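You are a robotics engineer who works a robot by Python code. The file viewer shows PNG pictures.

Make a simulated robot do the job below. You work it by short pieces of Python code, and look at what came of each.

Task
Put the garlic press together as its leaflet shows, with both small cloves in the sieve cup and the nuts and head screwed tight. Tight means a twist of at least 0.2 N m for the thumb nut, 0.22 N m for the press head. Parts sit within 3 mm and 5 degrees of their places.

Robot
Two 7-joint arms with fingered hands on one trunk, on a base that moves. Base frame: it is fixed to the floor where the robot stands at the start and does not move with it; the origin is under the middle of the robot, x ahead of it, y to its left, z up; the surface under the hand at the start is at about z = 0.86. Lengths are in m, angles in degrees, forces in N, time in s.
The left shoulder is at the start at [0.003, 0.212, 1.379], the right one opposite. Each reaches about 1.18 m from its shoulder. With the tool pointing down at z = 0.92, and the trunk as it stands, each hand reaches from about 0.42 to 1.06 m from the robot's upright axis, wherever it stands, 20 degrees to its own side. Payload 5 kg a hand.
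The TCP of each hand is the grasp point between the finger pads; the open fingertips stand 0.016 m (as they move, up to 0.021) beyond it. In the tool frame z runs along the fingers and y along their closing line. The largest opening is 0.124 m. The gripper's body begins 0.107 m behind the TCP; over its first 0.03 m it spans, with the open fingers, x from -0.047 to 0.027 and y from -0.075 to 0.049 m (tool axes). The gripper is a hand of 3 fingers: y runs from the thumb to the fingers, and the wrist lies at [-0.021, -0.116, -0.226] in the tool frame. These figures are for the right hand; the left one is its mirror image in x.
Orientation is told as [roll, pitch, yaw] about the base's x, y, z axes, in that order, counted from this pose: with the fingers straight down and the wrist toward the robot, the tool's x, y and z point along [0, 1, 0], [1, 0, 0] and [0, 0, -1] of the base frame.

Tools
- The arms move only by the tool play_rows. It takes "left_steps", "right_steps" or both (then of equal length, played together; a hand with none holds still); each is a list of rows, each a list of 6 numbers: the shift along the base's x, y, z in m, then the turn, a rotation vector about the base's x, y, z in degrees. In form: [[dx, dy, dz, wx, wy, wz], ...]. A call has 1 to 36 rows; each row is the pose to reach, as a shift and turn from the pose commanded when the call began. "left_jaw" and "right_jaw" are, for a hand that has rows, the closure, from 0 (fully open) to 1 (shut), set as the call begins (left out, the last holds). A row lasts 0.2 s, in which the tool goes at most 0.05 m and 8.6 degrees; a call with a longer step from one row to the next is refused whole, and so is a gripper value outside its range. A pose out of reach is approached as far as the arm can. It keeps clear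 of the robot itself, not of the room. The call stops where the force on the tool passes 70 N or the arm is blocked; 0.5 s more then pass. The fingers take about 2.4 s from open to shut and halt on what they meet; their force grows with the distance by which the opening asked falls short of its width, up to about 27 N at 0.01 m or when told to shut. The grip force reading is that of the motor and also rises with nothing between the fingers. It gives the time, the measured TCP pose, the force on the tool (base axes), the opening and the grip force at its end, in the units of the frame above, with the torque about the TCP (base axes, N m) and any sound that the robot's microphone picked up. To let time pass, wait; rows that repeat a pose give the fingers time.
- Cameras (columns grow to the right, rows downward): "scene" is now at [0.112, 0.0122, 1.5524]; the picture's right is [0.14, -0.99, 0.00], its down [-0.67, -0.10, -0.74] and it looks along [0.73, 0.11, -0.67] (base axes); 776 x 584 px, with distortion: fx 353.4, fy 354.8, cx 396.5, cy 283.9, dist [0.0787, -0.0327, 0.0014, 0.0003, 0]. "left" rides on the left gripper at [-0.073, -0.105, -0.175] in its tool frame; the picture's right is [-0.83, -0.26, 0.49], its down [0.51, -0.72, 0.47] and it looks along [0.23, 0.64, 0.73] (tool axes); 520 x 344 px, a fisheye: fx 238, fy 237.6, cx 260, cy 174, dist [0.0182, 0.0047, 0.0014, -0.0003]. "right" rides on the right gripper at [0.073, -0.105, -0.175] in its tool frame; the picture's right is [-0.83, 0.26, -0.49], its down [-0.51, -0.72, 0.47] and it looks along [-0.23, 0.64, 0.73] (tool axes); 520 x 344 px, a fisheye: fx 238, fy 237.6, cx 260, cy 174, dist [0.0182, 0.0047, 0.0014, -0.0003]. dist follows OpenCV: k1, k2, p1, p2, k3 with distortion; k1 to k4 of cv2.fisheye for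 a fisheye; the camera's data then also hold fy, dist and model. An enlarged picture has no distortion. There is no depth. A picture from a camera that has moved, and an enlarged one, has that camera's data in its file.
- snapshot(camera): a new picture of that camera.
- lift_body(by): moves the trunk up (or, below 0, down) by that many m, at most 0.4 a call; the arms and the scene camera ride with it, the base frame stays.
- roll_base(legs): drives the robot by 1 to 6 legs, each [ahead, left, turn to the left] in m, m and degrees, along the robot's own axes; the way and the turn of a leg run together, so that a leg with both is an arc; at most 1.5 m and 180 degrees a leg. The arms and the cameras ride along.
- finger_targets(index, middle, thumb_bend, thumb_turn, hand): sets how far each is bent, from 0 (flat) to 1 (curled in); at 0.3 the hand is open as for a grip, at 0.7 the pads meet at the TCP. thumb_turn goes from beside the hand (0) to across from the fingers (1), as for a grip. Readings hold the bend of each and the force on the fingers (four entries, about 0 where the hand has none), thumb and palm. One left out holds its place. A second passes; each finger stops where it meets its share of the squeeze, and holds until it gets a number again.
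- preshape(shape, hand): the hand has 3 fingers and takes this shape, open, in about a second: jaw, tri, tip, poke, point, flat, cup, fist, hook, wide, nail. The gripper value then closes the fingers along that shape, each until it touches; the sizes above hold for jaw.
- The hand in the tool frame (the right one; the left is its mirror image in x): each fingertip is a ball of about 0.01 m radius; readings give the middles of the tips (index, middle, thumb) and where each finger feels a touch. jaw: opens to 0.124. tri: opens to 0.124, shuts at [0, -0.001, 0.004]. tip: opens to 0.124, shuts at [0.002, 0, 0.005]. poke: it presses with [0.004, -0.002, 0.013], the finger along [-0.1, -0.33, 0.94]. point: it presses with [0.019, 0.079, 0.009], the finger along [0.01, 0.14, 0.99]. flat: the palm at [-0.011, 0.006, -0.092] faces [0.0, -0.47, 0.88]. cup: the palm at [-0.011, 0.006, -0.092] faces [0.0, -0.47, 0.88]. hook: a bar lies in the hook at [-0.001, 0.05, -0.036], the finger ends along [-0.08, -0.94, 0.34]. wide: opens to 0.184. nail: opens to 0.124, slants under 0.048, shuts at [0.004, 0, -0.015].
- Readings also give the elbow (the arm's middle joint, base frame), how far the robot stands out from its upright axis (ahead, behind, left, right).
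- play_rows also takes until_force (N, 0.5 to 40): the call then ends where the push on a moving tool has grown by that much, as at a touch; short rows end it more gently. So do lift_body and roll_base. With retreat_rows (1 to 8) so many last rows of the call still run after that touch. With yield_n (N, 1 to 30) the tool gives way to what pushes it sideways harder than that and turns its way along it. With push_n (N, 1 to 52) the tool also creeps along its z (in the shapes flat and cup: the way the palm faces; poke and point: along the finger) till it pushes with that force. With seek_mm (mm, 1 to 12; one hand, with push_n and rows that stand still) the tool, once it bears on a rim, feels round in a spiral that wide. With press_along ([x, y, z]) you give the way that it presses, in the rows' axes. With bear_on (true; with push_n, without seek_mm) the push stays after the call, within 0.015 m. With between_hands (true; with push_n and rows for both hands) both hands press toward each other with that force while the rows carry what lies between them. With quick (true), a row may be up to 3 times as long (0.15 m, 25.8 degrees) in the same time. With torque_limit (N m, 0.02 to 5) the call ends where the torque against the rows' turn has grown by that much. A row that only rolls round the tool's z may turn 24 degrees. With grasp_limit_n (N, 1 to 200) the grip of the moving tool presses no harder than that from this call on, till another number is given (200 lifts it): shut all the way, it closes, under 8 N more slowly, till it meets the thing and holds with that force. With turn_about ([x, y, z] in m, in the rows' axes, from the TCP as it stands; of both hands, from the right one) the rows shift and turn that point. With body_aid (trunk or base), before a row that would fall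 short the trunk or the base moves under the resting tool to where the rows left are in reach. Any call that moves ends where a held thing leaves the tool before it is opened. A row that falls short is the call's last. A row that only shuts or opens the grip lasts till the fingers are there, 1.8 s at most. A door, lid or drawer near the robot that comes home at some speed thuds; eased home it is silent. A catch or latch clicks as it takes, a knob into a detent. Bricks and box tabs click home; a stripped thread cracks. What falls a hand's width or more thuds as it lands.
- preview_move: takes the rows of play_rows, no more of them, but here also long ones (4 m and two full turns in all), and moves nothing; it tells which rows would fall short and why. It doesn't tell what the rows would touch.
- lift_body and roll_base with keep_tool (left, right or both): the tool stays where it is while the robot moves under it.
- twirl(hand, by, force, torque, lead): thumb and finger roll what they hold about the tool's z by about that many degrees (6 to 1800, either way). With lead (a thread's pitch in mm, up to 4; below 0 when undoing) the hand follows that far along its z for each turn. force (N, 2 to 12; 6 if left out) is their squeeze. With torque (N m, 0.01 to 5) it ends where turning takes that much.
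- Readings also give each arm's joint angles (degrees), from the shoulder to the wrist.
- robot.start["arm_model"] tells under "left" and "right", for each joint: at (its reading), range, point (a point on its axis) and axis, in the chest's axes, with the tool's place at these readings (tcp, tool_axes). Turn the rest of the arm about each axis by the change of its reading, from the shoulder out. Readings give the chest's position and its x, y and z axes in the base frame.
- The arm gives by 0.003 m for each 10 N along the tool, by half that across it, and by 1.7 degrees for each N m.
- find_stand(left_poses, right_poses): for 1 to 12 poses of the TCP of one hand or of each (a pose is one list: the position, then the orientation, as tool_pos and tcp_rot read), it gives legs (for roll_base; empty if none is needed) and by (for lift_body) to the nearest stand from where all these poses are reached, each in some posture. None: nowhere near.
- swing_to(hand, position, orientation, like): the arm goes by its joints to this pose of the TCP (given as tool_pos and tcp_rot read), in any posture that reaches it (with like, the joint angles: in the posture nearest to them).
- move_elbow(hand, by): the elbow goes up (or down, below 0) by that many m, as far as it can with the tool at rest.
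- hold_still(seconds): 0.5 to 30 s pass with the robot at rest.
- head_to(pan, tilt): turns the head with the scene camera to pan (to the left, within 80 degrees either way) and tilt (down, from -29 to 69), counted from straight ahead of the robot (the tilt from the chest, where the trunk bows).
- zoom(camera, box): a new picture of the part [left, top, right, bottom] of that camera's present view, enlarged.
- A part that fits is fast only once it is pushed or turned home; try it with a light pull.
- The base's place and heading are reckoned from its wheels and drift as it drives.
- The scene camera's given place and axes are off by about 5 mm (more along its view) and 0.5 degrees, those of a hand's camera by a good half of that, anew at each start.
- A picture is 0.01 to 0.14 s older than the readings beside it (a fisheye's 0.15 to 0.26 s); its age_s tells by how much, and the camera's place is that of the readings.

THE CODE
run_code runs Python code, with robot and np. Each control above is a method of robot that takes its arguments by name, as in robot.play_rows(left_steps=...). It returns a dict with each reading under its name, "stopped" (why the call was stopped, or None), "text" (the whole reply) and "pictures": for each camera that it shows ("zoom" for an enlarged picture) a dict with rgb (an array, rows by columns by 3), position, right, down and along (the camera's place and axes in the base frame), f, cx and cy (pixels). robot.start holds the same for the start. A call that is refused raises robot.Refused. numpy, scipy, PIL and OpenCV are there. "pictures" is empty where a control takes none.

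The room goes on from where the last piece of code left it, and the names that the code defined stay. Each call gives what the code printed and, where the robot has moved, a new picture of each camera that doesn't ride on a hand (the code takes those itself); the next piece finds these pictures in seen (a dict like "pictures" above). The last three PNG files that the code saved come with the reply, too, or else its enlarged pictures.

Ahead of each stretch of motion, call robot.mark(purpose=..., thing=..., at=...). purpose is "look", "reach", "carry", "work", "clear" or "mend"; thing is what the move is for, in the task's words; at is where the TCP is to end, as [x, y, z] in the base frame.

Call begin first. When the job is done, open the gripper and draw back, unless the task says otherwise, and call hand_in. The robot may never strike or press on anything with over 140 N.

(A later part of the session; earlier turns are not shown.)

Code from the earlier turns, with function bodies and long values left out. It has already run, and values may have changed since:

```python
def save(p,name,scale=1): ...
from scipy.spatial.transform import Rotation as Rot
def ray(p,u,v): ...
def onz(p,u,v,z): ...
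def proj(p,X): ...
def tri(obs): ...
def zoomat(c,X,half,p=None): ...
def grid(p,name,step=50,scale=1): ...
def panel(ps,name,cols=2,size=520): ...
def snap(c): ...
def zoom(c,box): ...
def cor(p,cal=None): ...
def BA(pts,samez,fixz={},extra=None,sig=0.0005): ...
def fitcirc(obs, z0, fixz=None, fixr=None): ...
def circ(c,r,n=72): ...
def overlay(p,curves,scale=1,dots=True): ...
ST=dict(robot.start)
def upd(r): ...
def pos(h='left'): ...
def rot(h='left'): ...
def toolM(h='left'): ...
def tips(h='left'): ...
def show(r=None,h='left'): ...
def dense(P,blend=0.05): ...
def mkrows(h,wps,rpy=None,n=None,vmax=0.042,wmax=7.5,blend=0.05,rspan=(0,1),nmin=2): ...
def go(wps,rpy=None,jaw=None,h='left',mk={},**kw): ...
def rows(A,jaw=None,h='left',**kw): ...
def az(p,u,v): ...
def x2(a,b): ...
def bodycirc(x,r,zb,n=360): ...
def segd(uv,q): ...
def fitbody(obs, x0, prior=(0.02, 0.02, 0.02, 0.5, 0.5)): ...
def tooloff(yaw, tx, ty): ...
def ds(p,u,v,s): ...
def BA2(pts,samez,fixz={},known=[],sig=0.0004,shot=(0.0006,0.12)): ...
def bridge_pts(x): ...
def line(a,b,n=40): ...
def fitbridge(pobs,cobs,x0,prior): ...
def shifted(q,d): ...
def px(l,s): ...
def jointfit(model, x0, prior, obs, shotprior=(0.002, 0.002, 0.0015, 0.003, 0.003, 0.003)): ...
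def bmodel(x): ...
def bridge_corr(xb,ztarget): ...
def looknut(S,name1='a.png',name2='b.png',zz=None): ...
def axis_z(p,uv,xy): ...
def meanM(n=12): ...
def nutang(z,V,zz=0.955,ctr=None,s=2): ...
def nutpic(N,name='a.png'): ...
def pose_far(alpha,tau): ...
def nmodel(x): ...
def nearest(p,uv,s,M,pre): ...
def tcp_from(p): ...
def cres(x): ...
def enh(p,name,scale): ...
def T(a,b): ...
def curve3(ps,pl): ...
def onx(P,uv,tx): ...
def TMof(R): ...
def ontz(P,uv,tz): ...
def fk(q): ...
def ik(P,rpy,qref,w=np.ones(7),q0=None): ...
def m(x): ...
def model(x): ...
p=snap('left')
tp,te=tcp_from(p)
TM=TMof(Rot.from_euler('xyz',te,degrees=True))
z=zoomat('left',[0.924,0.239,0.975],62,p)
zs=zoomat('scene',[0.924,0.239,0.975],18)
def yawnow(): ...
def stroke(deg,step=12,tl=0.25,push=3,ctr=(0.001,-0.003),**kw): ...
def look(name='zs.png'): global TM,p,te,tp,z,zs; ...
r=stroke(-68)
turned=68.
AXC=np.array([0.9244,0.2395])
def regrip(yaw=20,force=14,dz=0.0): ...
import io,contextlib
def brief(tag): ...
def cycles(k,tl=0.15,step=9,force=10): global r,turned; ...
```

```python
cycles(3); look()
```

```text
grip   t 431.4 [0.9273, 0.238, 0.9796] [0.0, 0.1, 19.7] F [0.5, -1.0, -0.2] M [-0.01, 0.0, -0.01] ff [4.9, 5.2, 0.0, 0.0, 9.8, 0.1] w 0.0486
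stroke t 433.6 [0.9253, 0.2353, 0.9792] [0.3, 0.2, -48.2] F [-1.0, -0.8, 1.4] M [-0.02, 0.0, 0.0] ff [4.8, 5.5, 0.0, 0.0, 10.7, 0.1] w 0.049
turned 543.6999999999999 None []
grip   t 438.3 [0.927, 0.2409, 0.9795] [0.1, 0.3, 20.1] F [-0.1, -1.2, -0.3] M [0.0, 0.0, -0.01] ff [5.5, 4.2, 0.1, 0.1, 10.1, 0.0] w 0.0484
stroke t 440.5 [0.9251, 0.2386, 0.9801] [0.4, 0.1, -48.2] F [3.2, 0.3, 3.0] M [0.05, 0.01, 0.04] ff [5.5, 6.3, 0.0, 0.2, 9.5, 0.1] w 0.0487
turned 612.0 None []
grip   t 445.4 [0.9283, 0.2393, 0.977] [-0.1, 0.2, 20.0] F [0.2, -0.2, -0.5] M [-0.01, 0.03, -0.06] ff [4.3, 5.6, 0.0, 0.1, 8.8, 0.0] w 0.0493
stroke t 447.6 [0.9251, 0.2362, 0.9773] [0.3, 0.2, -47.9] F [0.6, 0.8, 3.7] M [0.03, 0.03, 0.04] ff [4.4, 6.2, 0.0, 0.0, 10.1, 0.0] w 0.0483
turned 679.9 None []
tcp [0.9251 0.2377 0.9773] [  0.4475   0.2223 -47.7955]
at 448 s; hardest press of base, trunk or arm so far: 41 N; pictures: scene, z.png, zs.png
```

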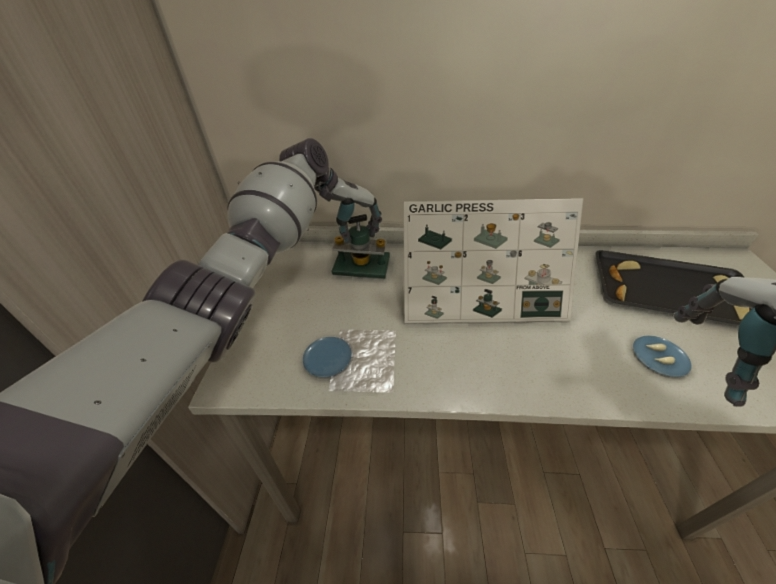

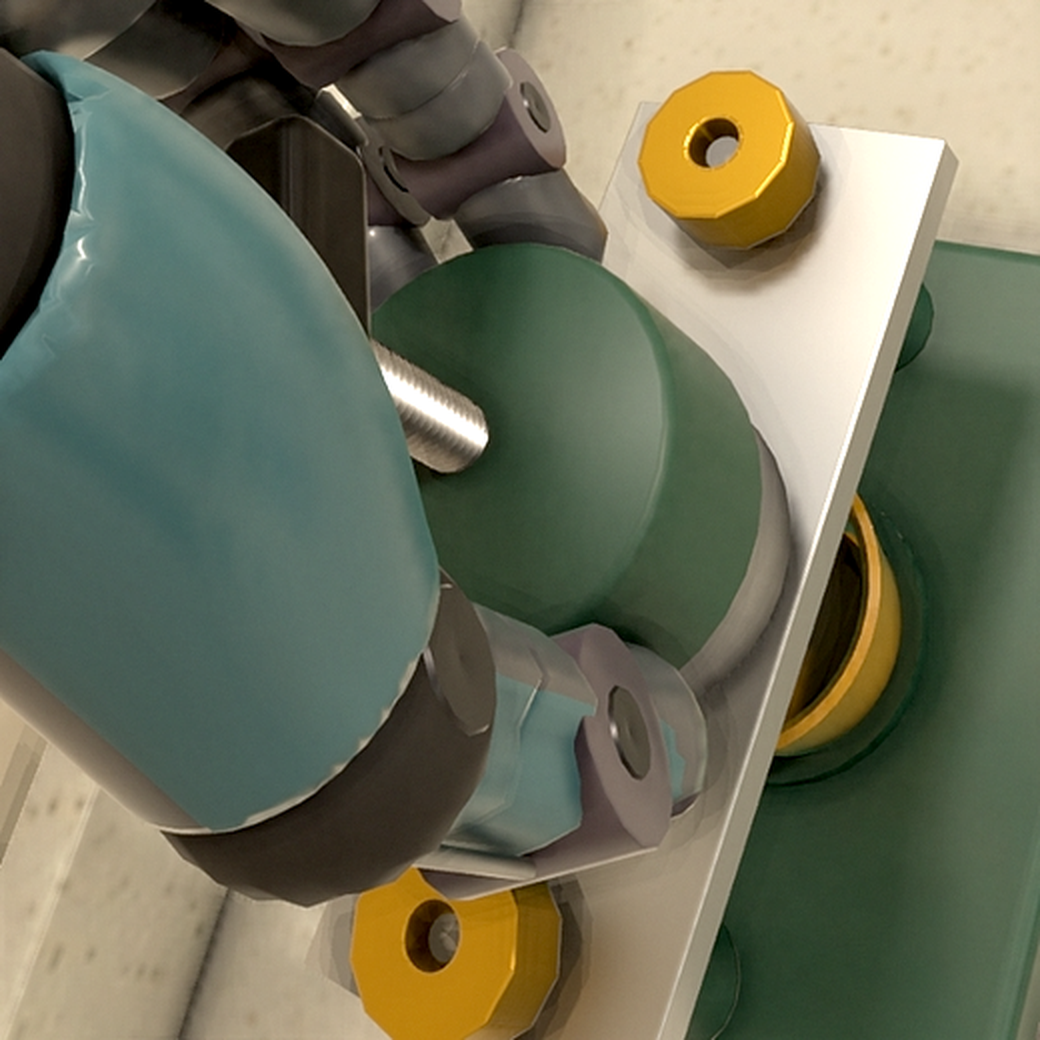

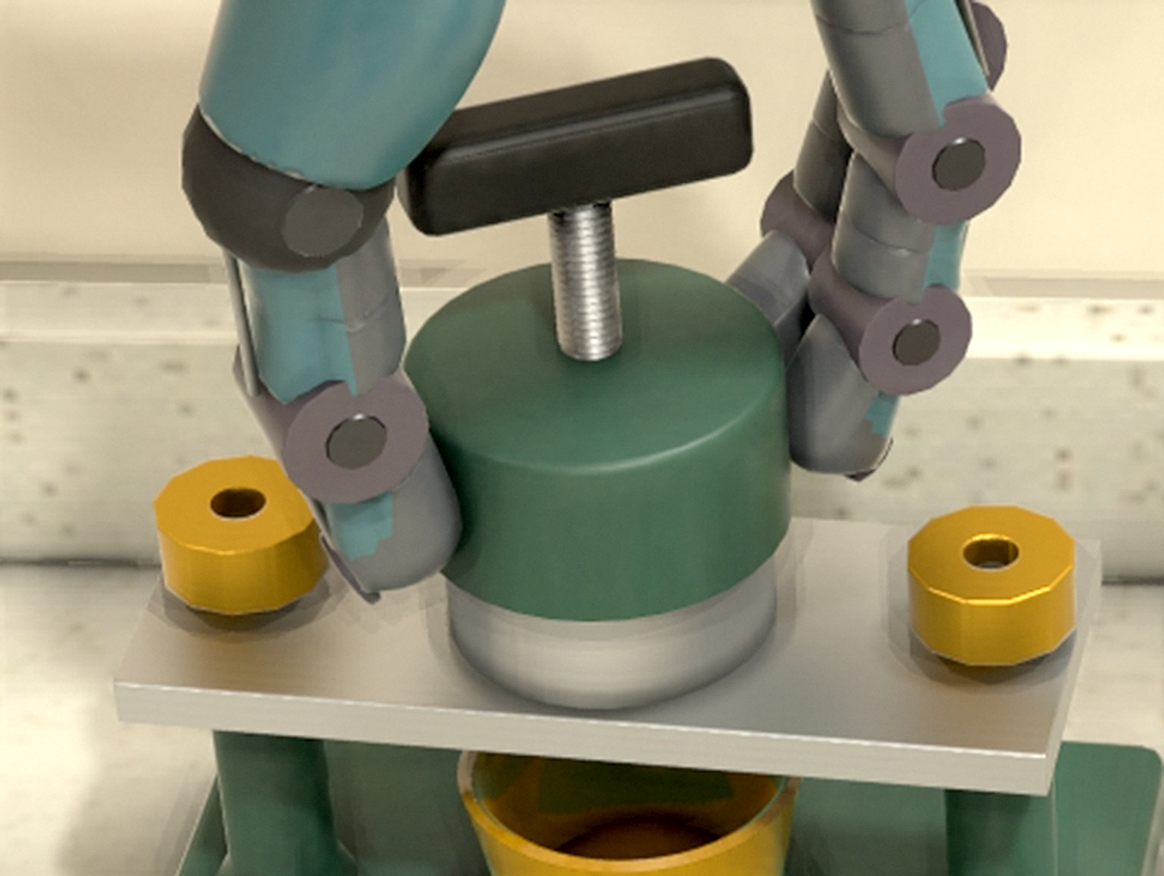

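```python
def cycles(k,tl=0.15,step=9,force=10):
    global turned,r
    for i in range(k):
        with contextlib.redirect_stdout(io.StringIO()): r=regrip(force=force,dz=0.978-(0.9838-0.0024*turned/360))
        brief('grip  ')
        if r['stopped'] or ST['left_finger forces'][4]<6 or max(map(abs,ST['left_contact_force']))>8: print(r['text']); return
        y0=yawnow()
        with contextlib.redirect_stdout(io.StringIO()): r=stroke(-68,step=step,tl=tl)
        turned+=y0-yawnow(); brief('stroke'); print('turned',turned,r['stopped'],[l for l in r['text'].splitlines() if 'sound' in l or 'leant' in l])
        if r['stopped'] or max(map(abs,ST['left_contact_force']))>8 or ST['left_moment'][2]>0.12: return
cycles(3); look()
```

```text
grip   t 452.2 [0.9283, 0.239, 0.9781] [0.1, 0.1, 19.8] F [0.2, 0.2, -0.4] M [0.02, 0.01, -0.02] ff [4.6, 5.3, 0.0, 0.0, 9.2, 0.1] w 0.049
stroke t 454.4 [0.9251, 0.2355, 0.9767] [0.5, 0.2, -48.1] F [0.0, 0.6, 2.5] M [-0.03, -0.01, 0.02] ff [4.8, 5.7, 0.0, 0.1, 10.1, 0.1] w 0.0487
turned 747.8 None []
grip   t 458.9 [0.9266, 0.2393, 0.9776] [-0.1, 0.2, 19.6] F [1.1, 0.6, 1.4] M [0.0, 0.01, -0.02] ff [3.5, 5.9, 0.0, 0.1, 8.8, 0.0] w 0.0491
stroke t 461.1 [0.9251, 0.2359, 0.9758] [0.4, -0.2, -48.5] F [0.0, 0.4, 4.6] M [0.02, -0.03, 0.04] ff [3.2, 6.1, 0.0, 0.0, 9.5, 0.0] w 0.0496
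turned 815.9 None []
grip   t 465.7 [0.9249, 0.2397, 0.9793] [0.2, 0.4, 20.0] F [-0.8, 0.3, 0.0] M [0.01, -0.02, -0.02] ff [4.5, 4.7, 0.0, 0.0, 9.8, 0.0] w 0.0503
stroke t 468.0 [0.9242, 0.2369, 0.9769] [0.1, 0.2, -48.2] F [0.3, 1.6, 1.5] M [0.0, 0.01, 0.07] ff [4.6, 5.9, 0.1, 0.0, 10.7, 0.1] w 0.0498
turned 884.1 None []
tcp [0.925  0.2369 0.9779] [  0.0581   0.0967 -48.198 ]
at 468 s; hardest press of base, trunk or arm so far: 41 N; pictures: scene, z.png, zs.png
```

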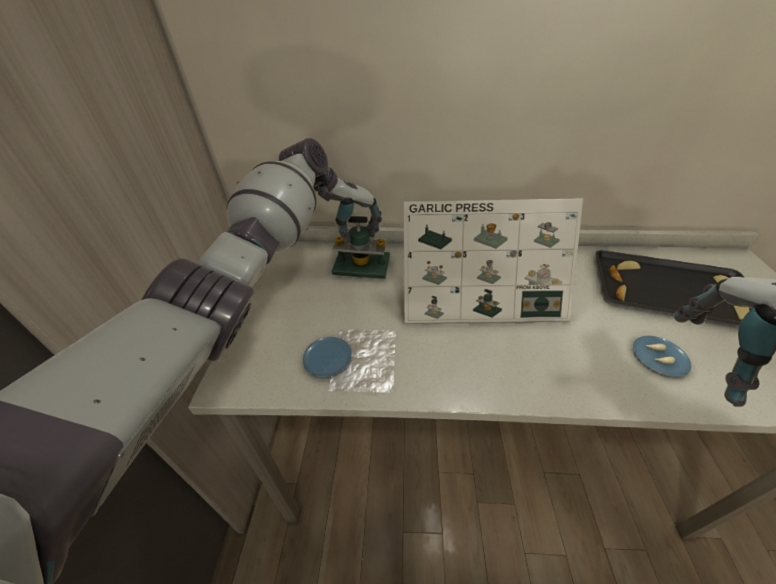

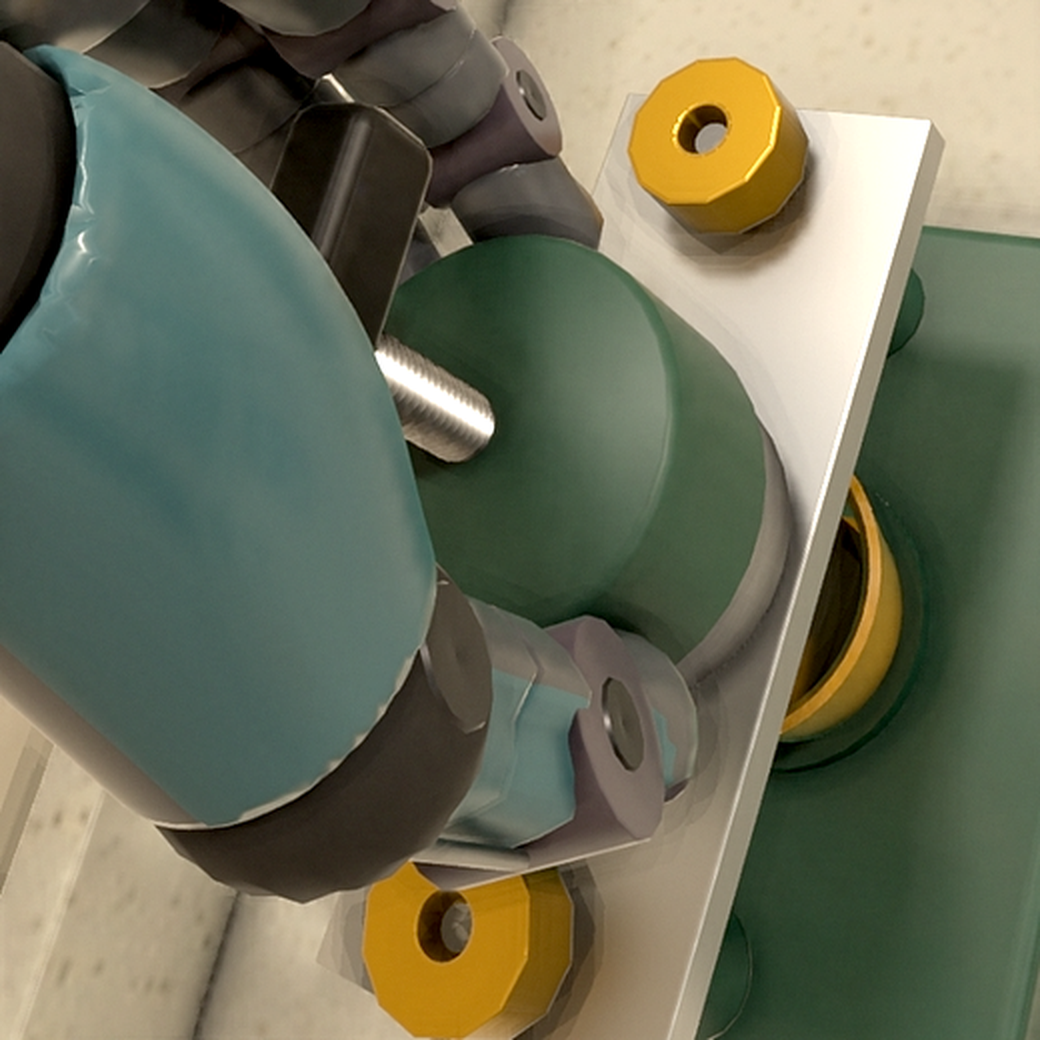

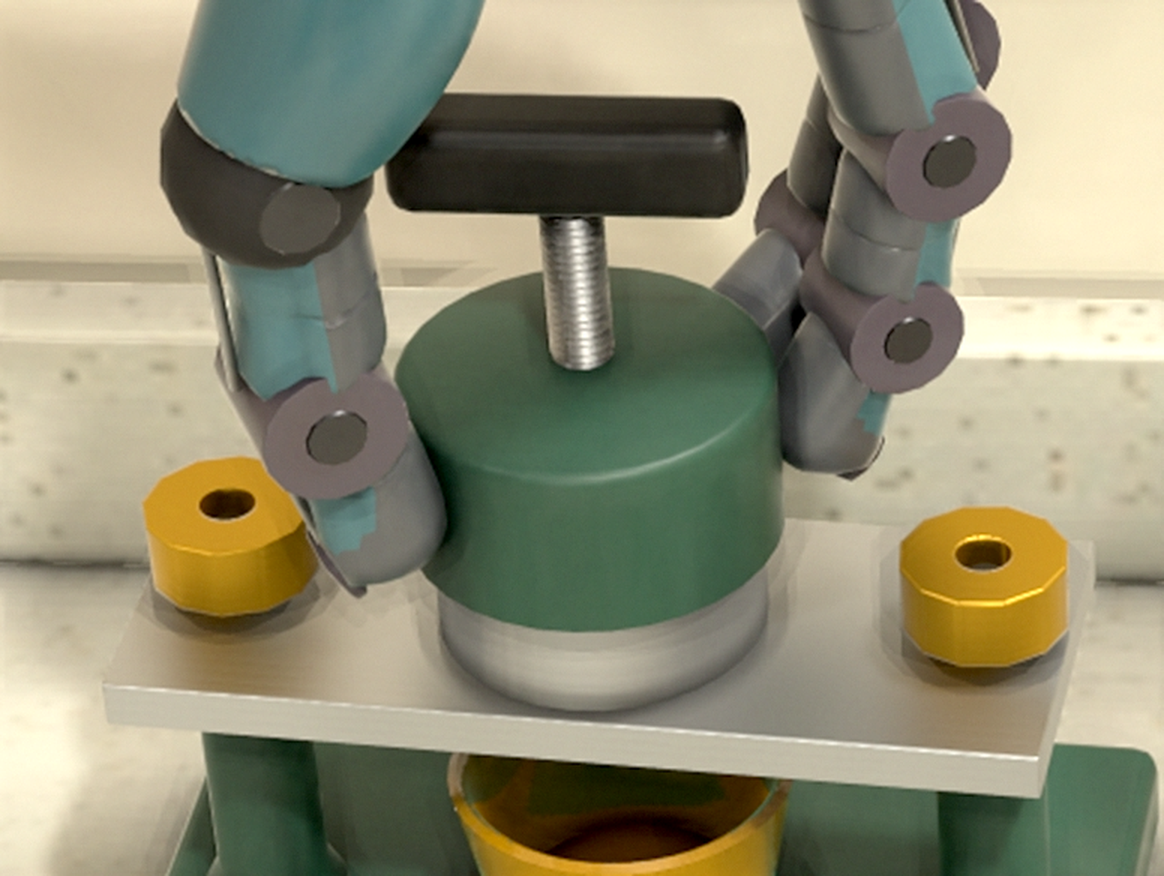

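```python
cycles(2,tl=0.15,step=7,force=14); look()
```

```text
grip   t 472.4 [0.9283, 0.2399, 0.9773] [0.0, 0.2, 20.1] F [-1.4, -0.1, 0.2] M [0.02, 0.02, 0.05] ff [6.9, 6.8, 0.0, 0.0, 14.2, 0.0] w 0.0475
stroke t 475.1 [0.9255, 0.2355, 0.9768] [0.1, 0.5, -48.0] F [-0.1, -0.3, 3.3] M [0.03, 0.01, 0.01] ff [7.3, 7.5, 0.1, 0.0, 14.2, 0.0] w 0.0473
turned 952.2 None []
grip   t 479.7 [0.9277, 0.2396, 0.9778] [0.3, 0.0, 20.0] F [1.4, 0.0, -0.2] M [0.02, -0.08, -0.06] ff [6.4, 7.6, 0.0, 0.0, 13.6, 0.0] w 0.0463
stroke t 482.2 [0.9252, 0.2371, 0.9768] [0.5, 0.1, -47.9] F [-1.2, -1.5, 3.3] M [0.04, 0.01, 0.04] ff [6.6, 7.9, 0.0, 0.0, 13.9, 0.0] w 0.0474
turned 1020.1 None []
tcp [0.9244 0.2369 0.9773] [  0.3619   0.2998 -47.8566]
at 482 s; hardest press of base, trunk or arm so far: 41 N; pictures: scene, z.png, zs.png
```

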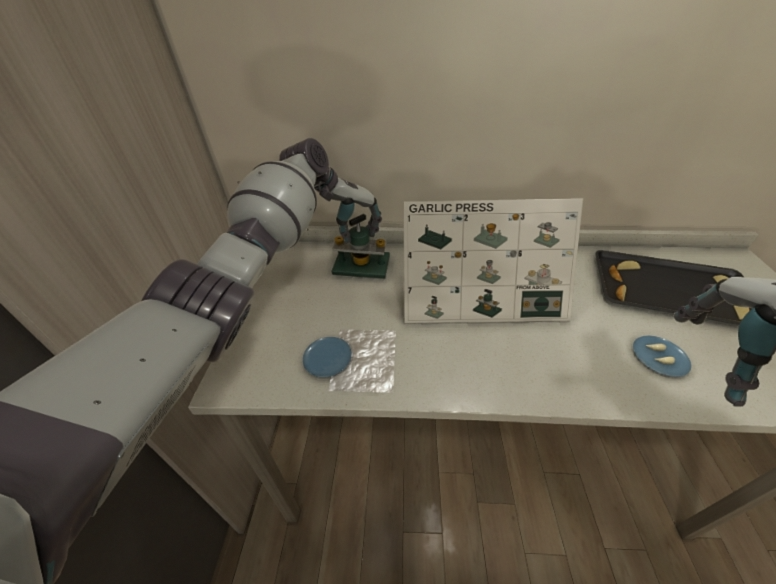

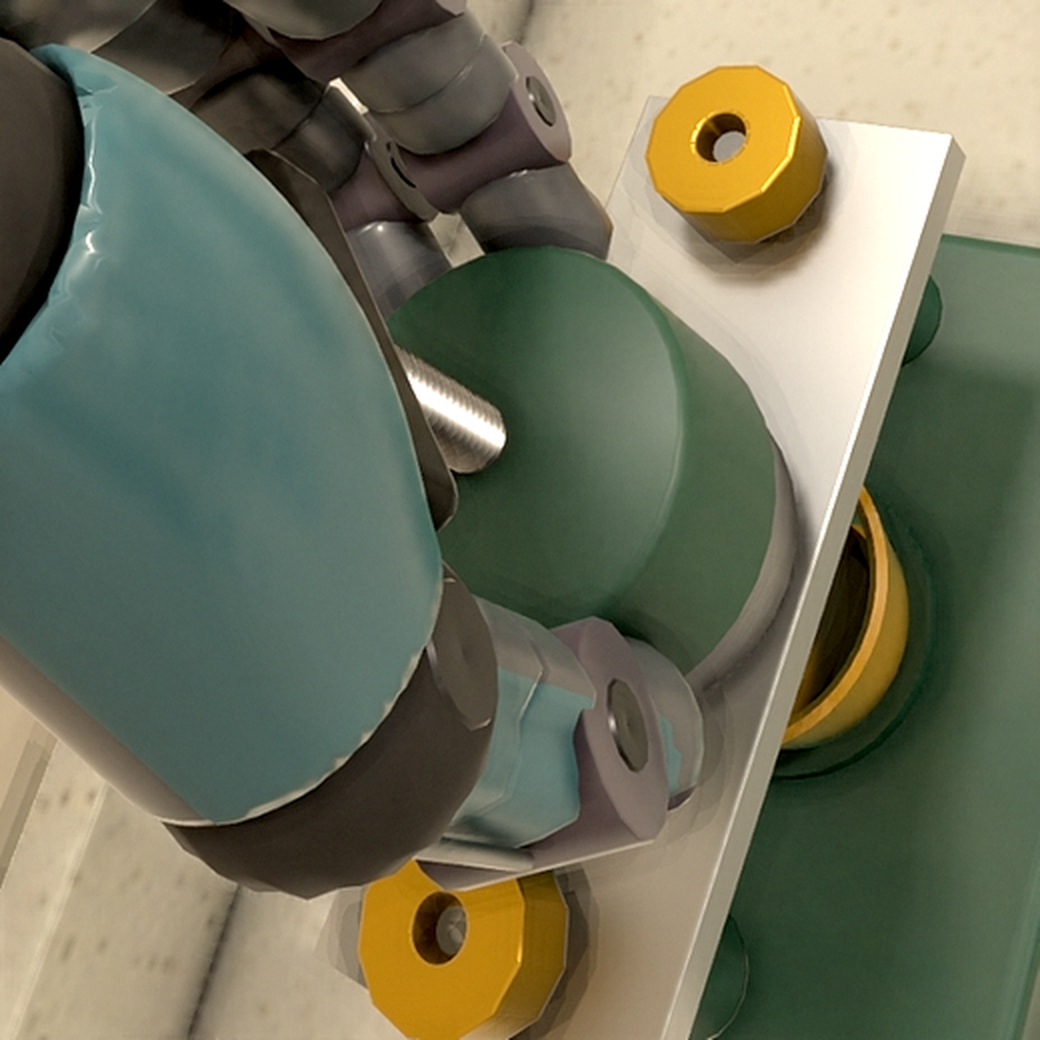

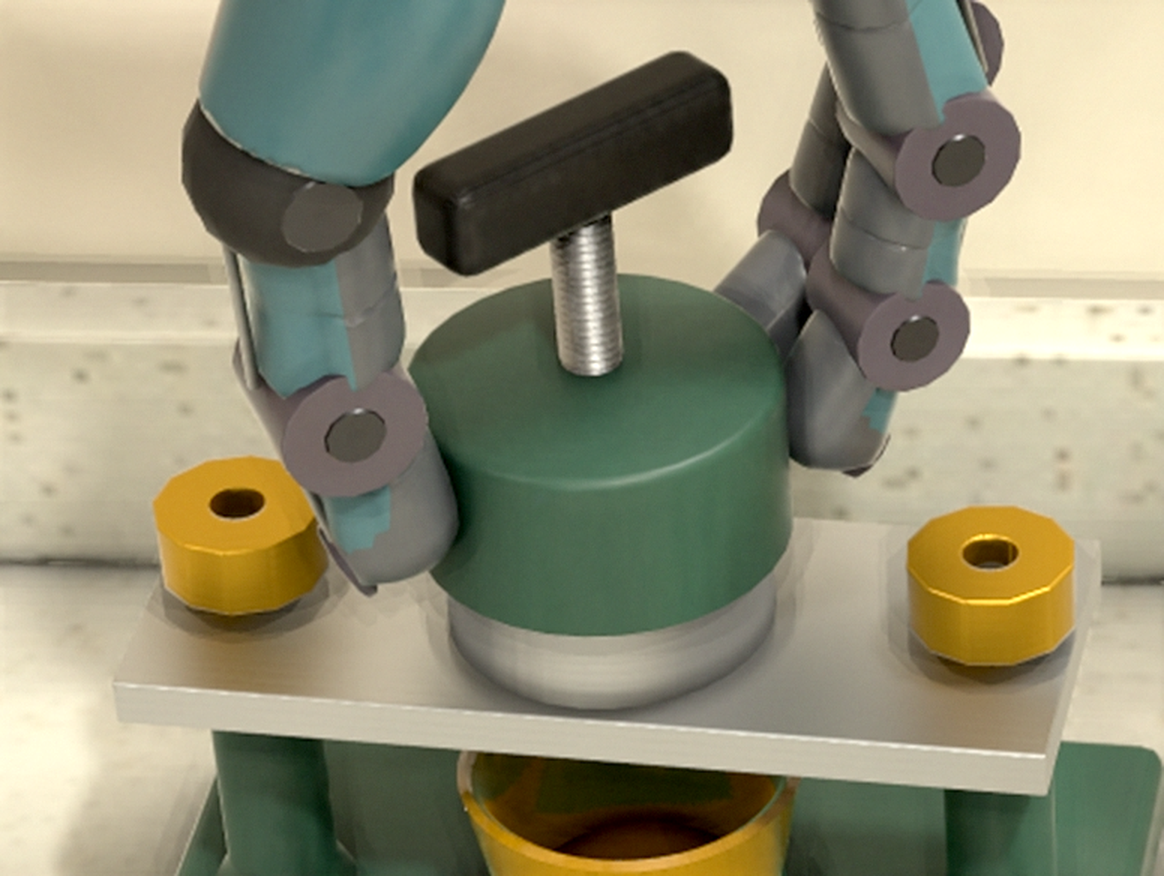

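```python
cycles(3,tl=0.15,step=8,force=14); look()
```

```text
grip   t 486.7 [0.9262, 0.2401, 0.9778] [0.2, 0.2, 19.7] F [-0.3, 0.5, -0.5] M [0.02, 0.0, -0.02] ff [5.9, 7.6, 0.2, 0.0, 13.5, 0.0] w 0.0489
stroke t 489.2 [0.9261, 0.2359, 0.9771] [0.4, 0.0, -48.6] F [-1.1, 2.3, 0.9] M [0.07, 0.03, 0.04] ff [6.2, 8.1, 0.0, 0.1, 15.4, 0.1] w 0.0483
turned 1088.4 None []
grip   t 493.8 [0.9275, 0.2391, 0.9772] [0.4, 0.2, 20.0] F [0.2, -0.6, 0.5] M [-0.01, -0.04, -0.04] ff [6.1, 6.9, 0.1, 0.0, 12.7, 0.1] w 0.0482
stroke t 495.4 [0.9284, 0.2371, 0.9771] [0.7, 0.2, -6.4] F [-1.7, -0.6, 0.2] M [0.01, -0.06, 0.02] ff [6.1, 8.5, 0.0, 0.0, 15.2, 0.0] w 0.0473
turned 1114.8000000000002 stopped in row 6 (left hand): the torque grew by the amount asked; the commanded pose is now the measured one []
tcp [0.9257 0.237  0.9774] [ 0.5751  0.2916 -6.2373]
at 495 s; hardest press of base, trunk or arm so far: 41 N; pictures: scene, z.png, zs.png
```

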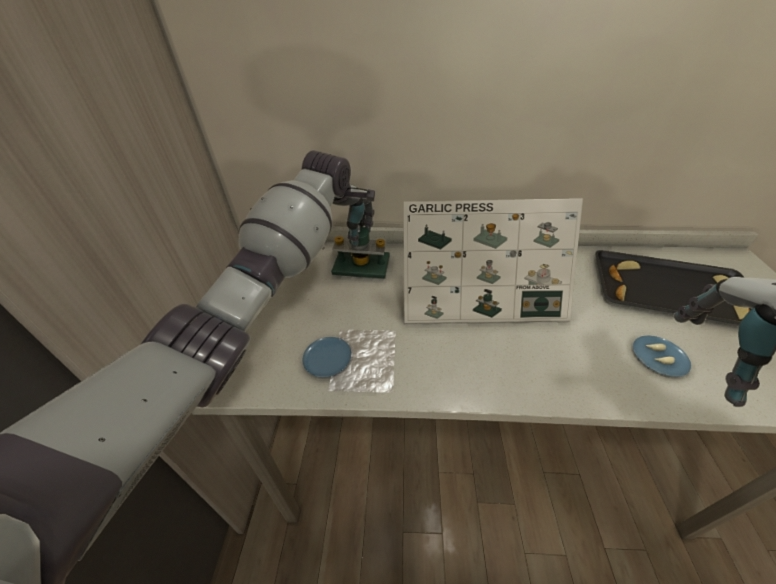

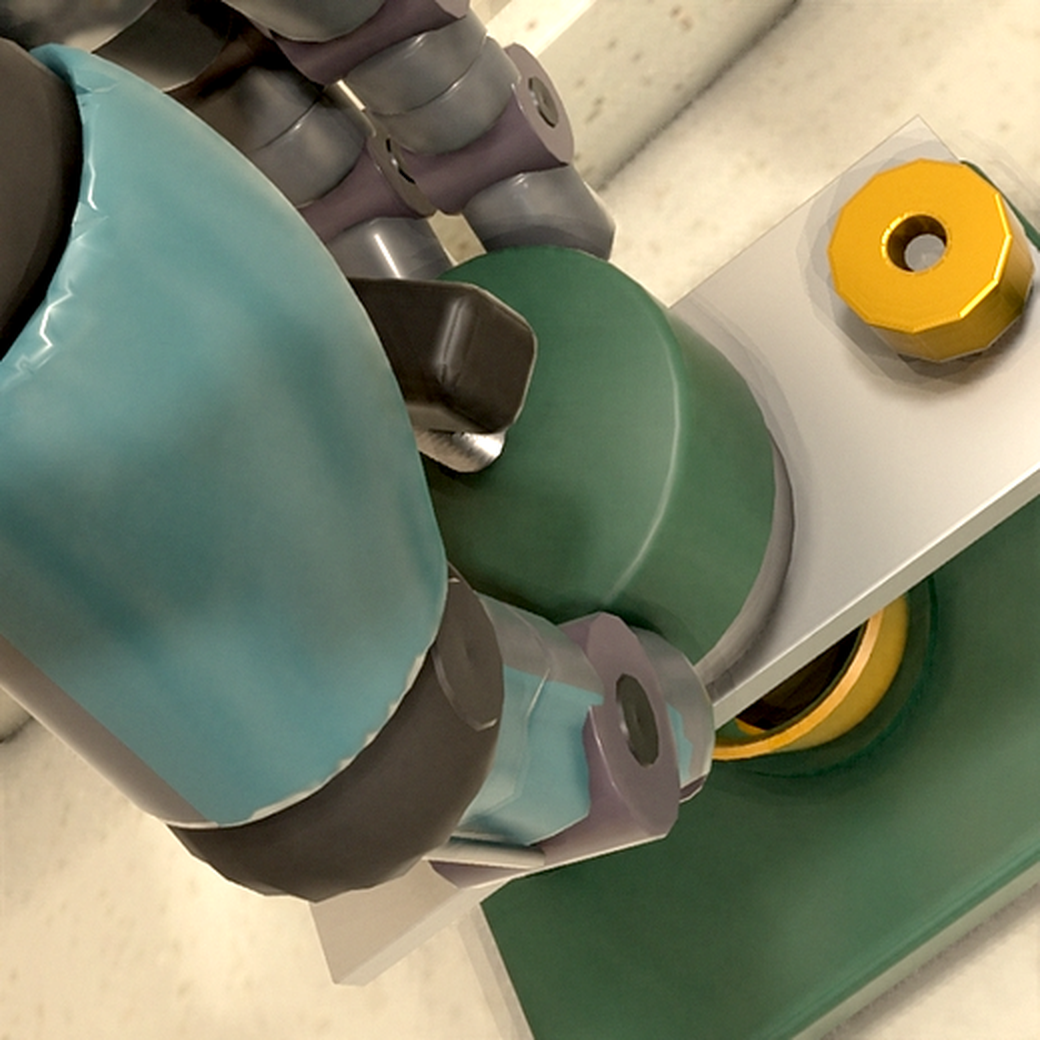

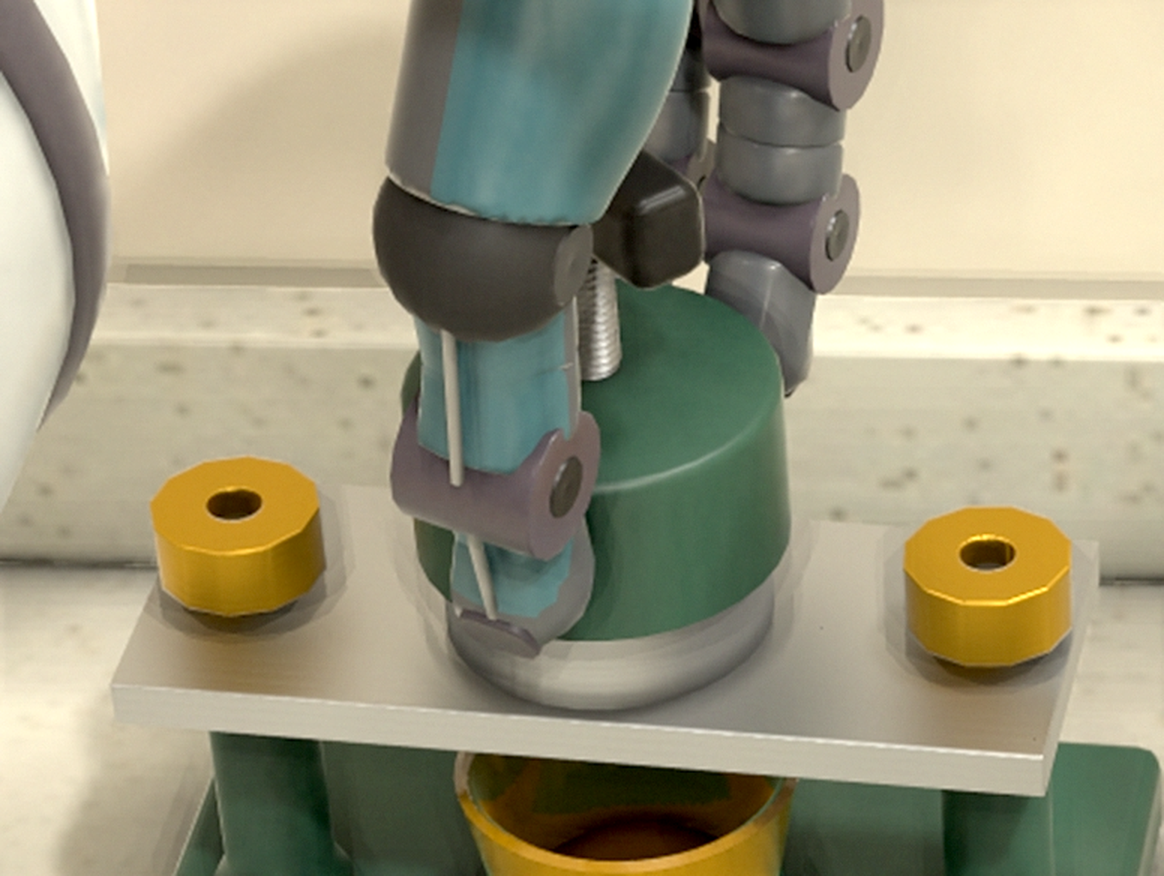

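```python
o=tooloff(yawnow(),0.001,-0.003); ta=[float(o[0]),float(o[1]),0.0]
for i in range(6):
    y0=yawnow()
    with contextlib.redirect_stdout(io.StringIO()):
        if i==0: r=rows([[0,0,0,0,0,-1],[0,0,0,0,0,-2],[0,0,0,0,0,-3],[0,0,0,0,0,-4]],jaw=1.0,grasp_limit_n=22,turn_about=ta,torque_limit=0.38)
        else: r=rows([[0,0,0,0,0,-1.5],[0,0,0,0,0,-3]],turn_about=ta)
    turned+=y0-yawnow(); brief('step'); print(r['stopped'],[l for l in r['text'].splitlines() if 'sound' in l or 'leant' in l])
    if r['stopped'] or ST['left_moment'][2]>0.29 or np.hypot(*ST['left_contact_force'][:2])>7: break
look()
```

```text
step t 496.5 [0.928, 0.2378, 0.9768] [0.7, 0.3, -9.9] F [-1.1, 0.9, 0.8] M [0.06, 0.06, 0.23] ff [9.0, 11.7, 0.1, 0.0, 21.6, 0.1] w 0.0473
None []
step t 497.5 [0.9281, 0.2379, 0.9768] [0.6, 0.2, -12.5] F [-1.1, 2.9, 1.3] M [0.05, 0.06, 0.45] ff [8.7, 12.4, 0.0, 0.0, 21.5, 0.0] w 0.0475
None []
tcp [0.926  0.2382 0.9778] [  0.675   0.299 -12.505]
at 498 s; hardest press of base, trunk or arm so far: 41 N; pictures: scene, z.png, zs.png
```

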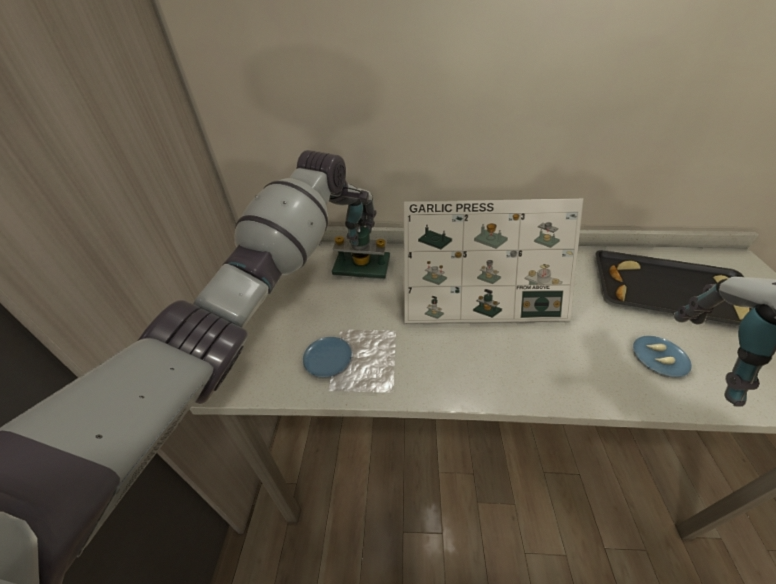

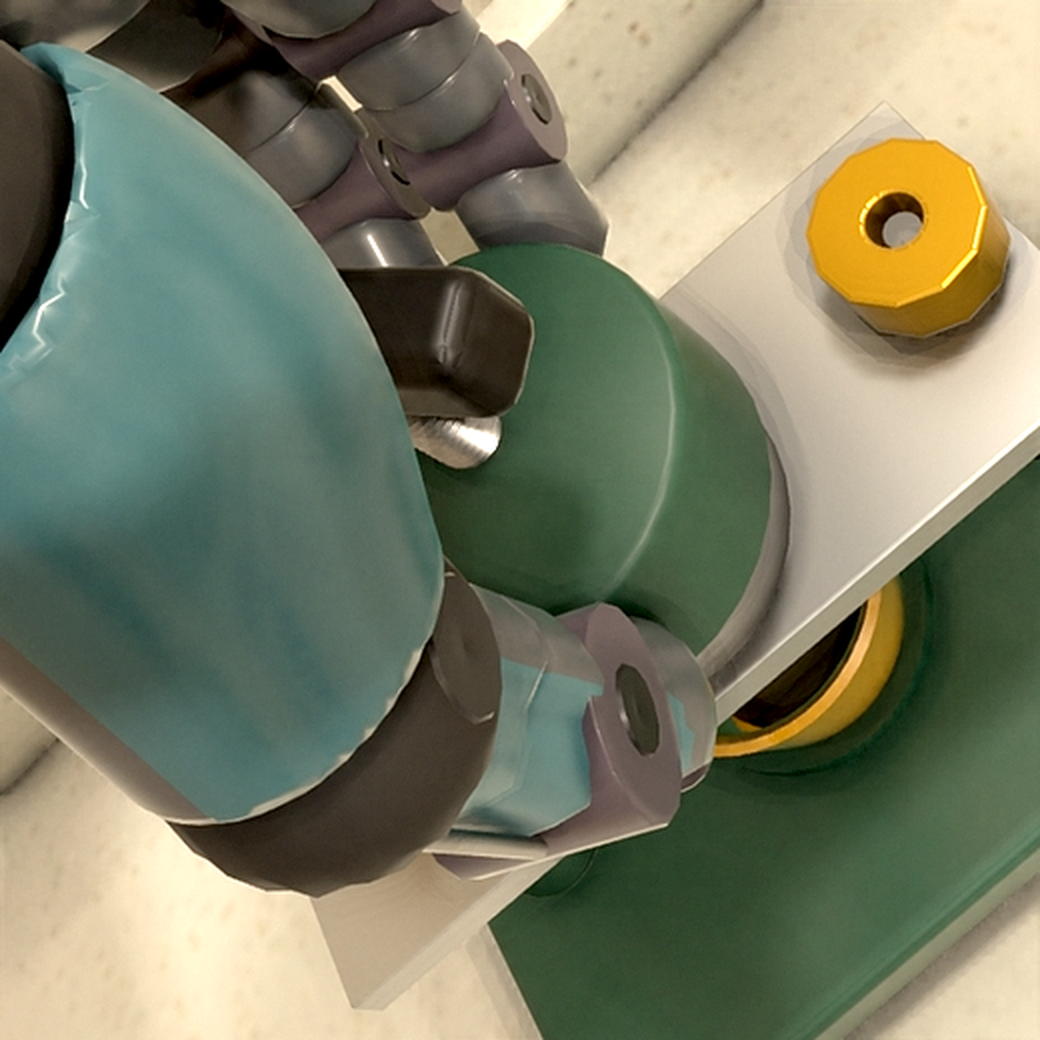

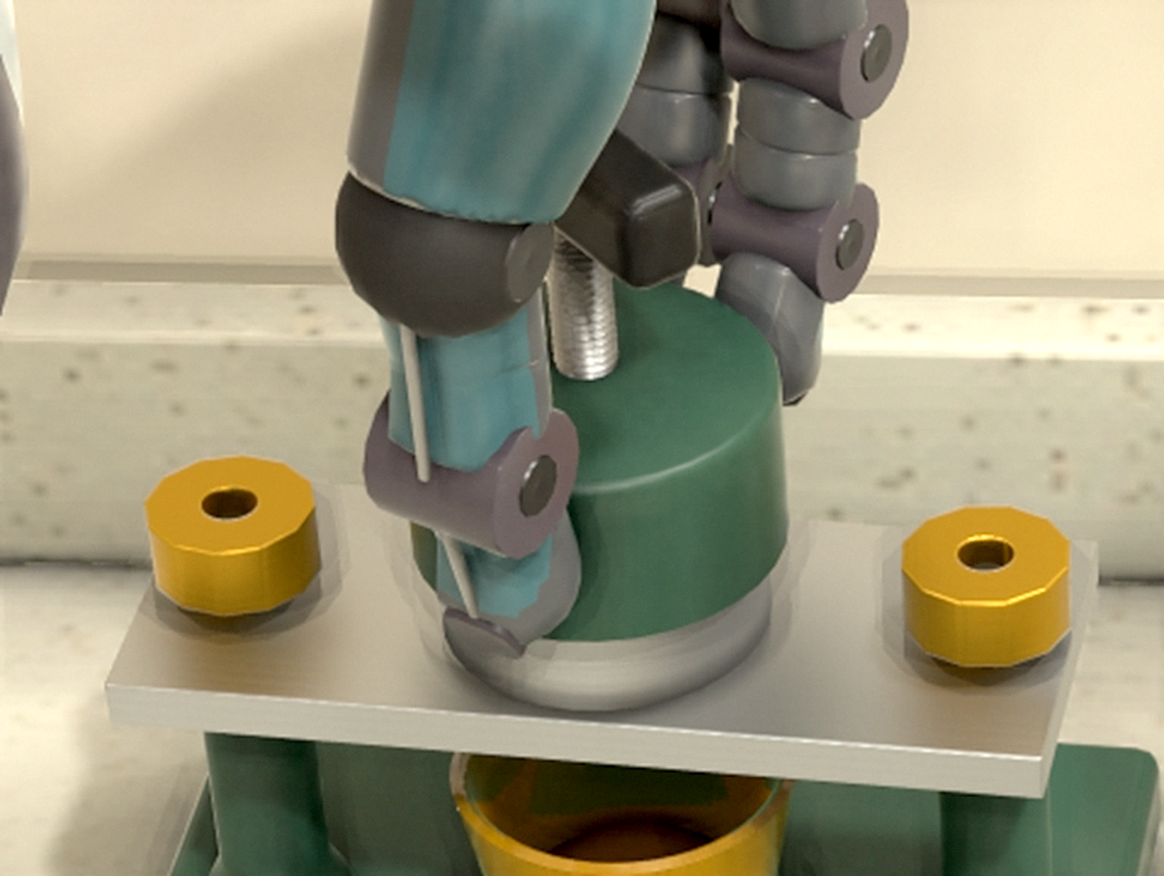

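```python
robot.mark(purpose='clear',thing='press head',at=[0.70,0.285,1.10])
r=rows([[0,0,0]],jaw=0.3)
if r['stopped'] is None:
    P0=pos()
    r=go([[P0[0]-0.002,P0[1]+0.001,1.10],[0.70,0.285,1.10]],rpy=[0,0,0],mk=dict(blend=0.035,rspan=(0.4,1))); print(ST['stands out'])
p=snap('left')
zf=zoomat('scene',[0.915,0.238,0.93],42); zh=zoomat('left',[0.915,0.238,0.93],62,p)
enh(zf,'zf.png',1.5); enh(zh,'zh.png',2)
zl=zoom('scene',[440,262,575,325]); enh(zl,'zl.png',1.5)
```

```text
stopped: None
t 499.1 pos [0.9278, 0.2369, 0.9761] rot [0.6, 0.2, -13.1] F [0.6, 0.3, -0.4] M [-0.02, 0.02, 0.0] w 0.0873 gf 0.1
  elbow [0.3907, 0.3514, 1.1241] ff [0.1, 0.1, 0.0, 0.0, 0.1, 0.0] tips [[-0.013, 0.0532, 0.0051], [0.0117, 0.0532, 0.0052], [0.0014, -0.0554, 0.0045]] chest [-0.0158, 0.0001, 1.3806]
   ["left joints allow a turn about the tool's z of: [50.0, -100.0]", 'hardest press of base, trunk or arm so far: 41 N', 'stops so far: 1']
stopped: None
t 501.8 pos [0.6987, 0.2856, 1.1005] rot [0.3, 0.0, 0.0] F [0.6, -0.5, -0.4] M [0.0, 0.02, 0.0] w 0.0872 gf 0.0
  elbow [0.2619, 0.469, 1.0692] ff [0.1, 0.0, 0.0, 0.1, 0.0, 0.0] tips [[-0.0131, 0.0529, 0.005], [0.0117, 0.0532, 0.0052], [0.0014, -0.0554, 0.0045]] chest [-0.0157, 0.0003, 1.3805]
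   ["left joints allow a turn about the tool's z of: [210.0, -40.0]", 'hardest press of base, trunk or arm so far: 41 N', 'stops so far: 1']
[0.789, 0.26, 0.562, 0.772]
at 502 s; hardest press of base, trunk or arm so far: 41 N; pictures: scene, zf.png, zh.png, zl.png
```

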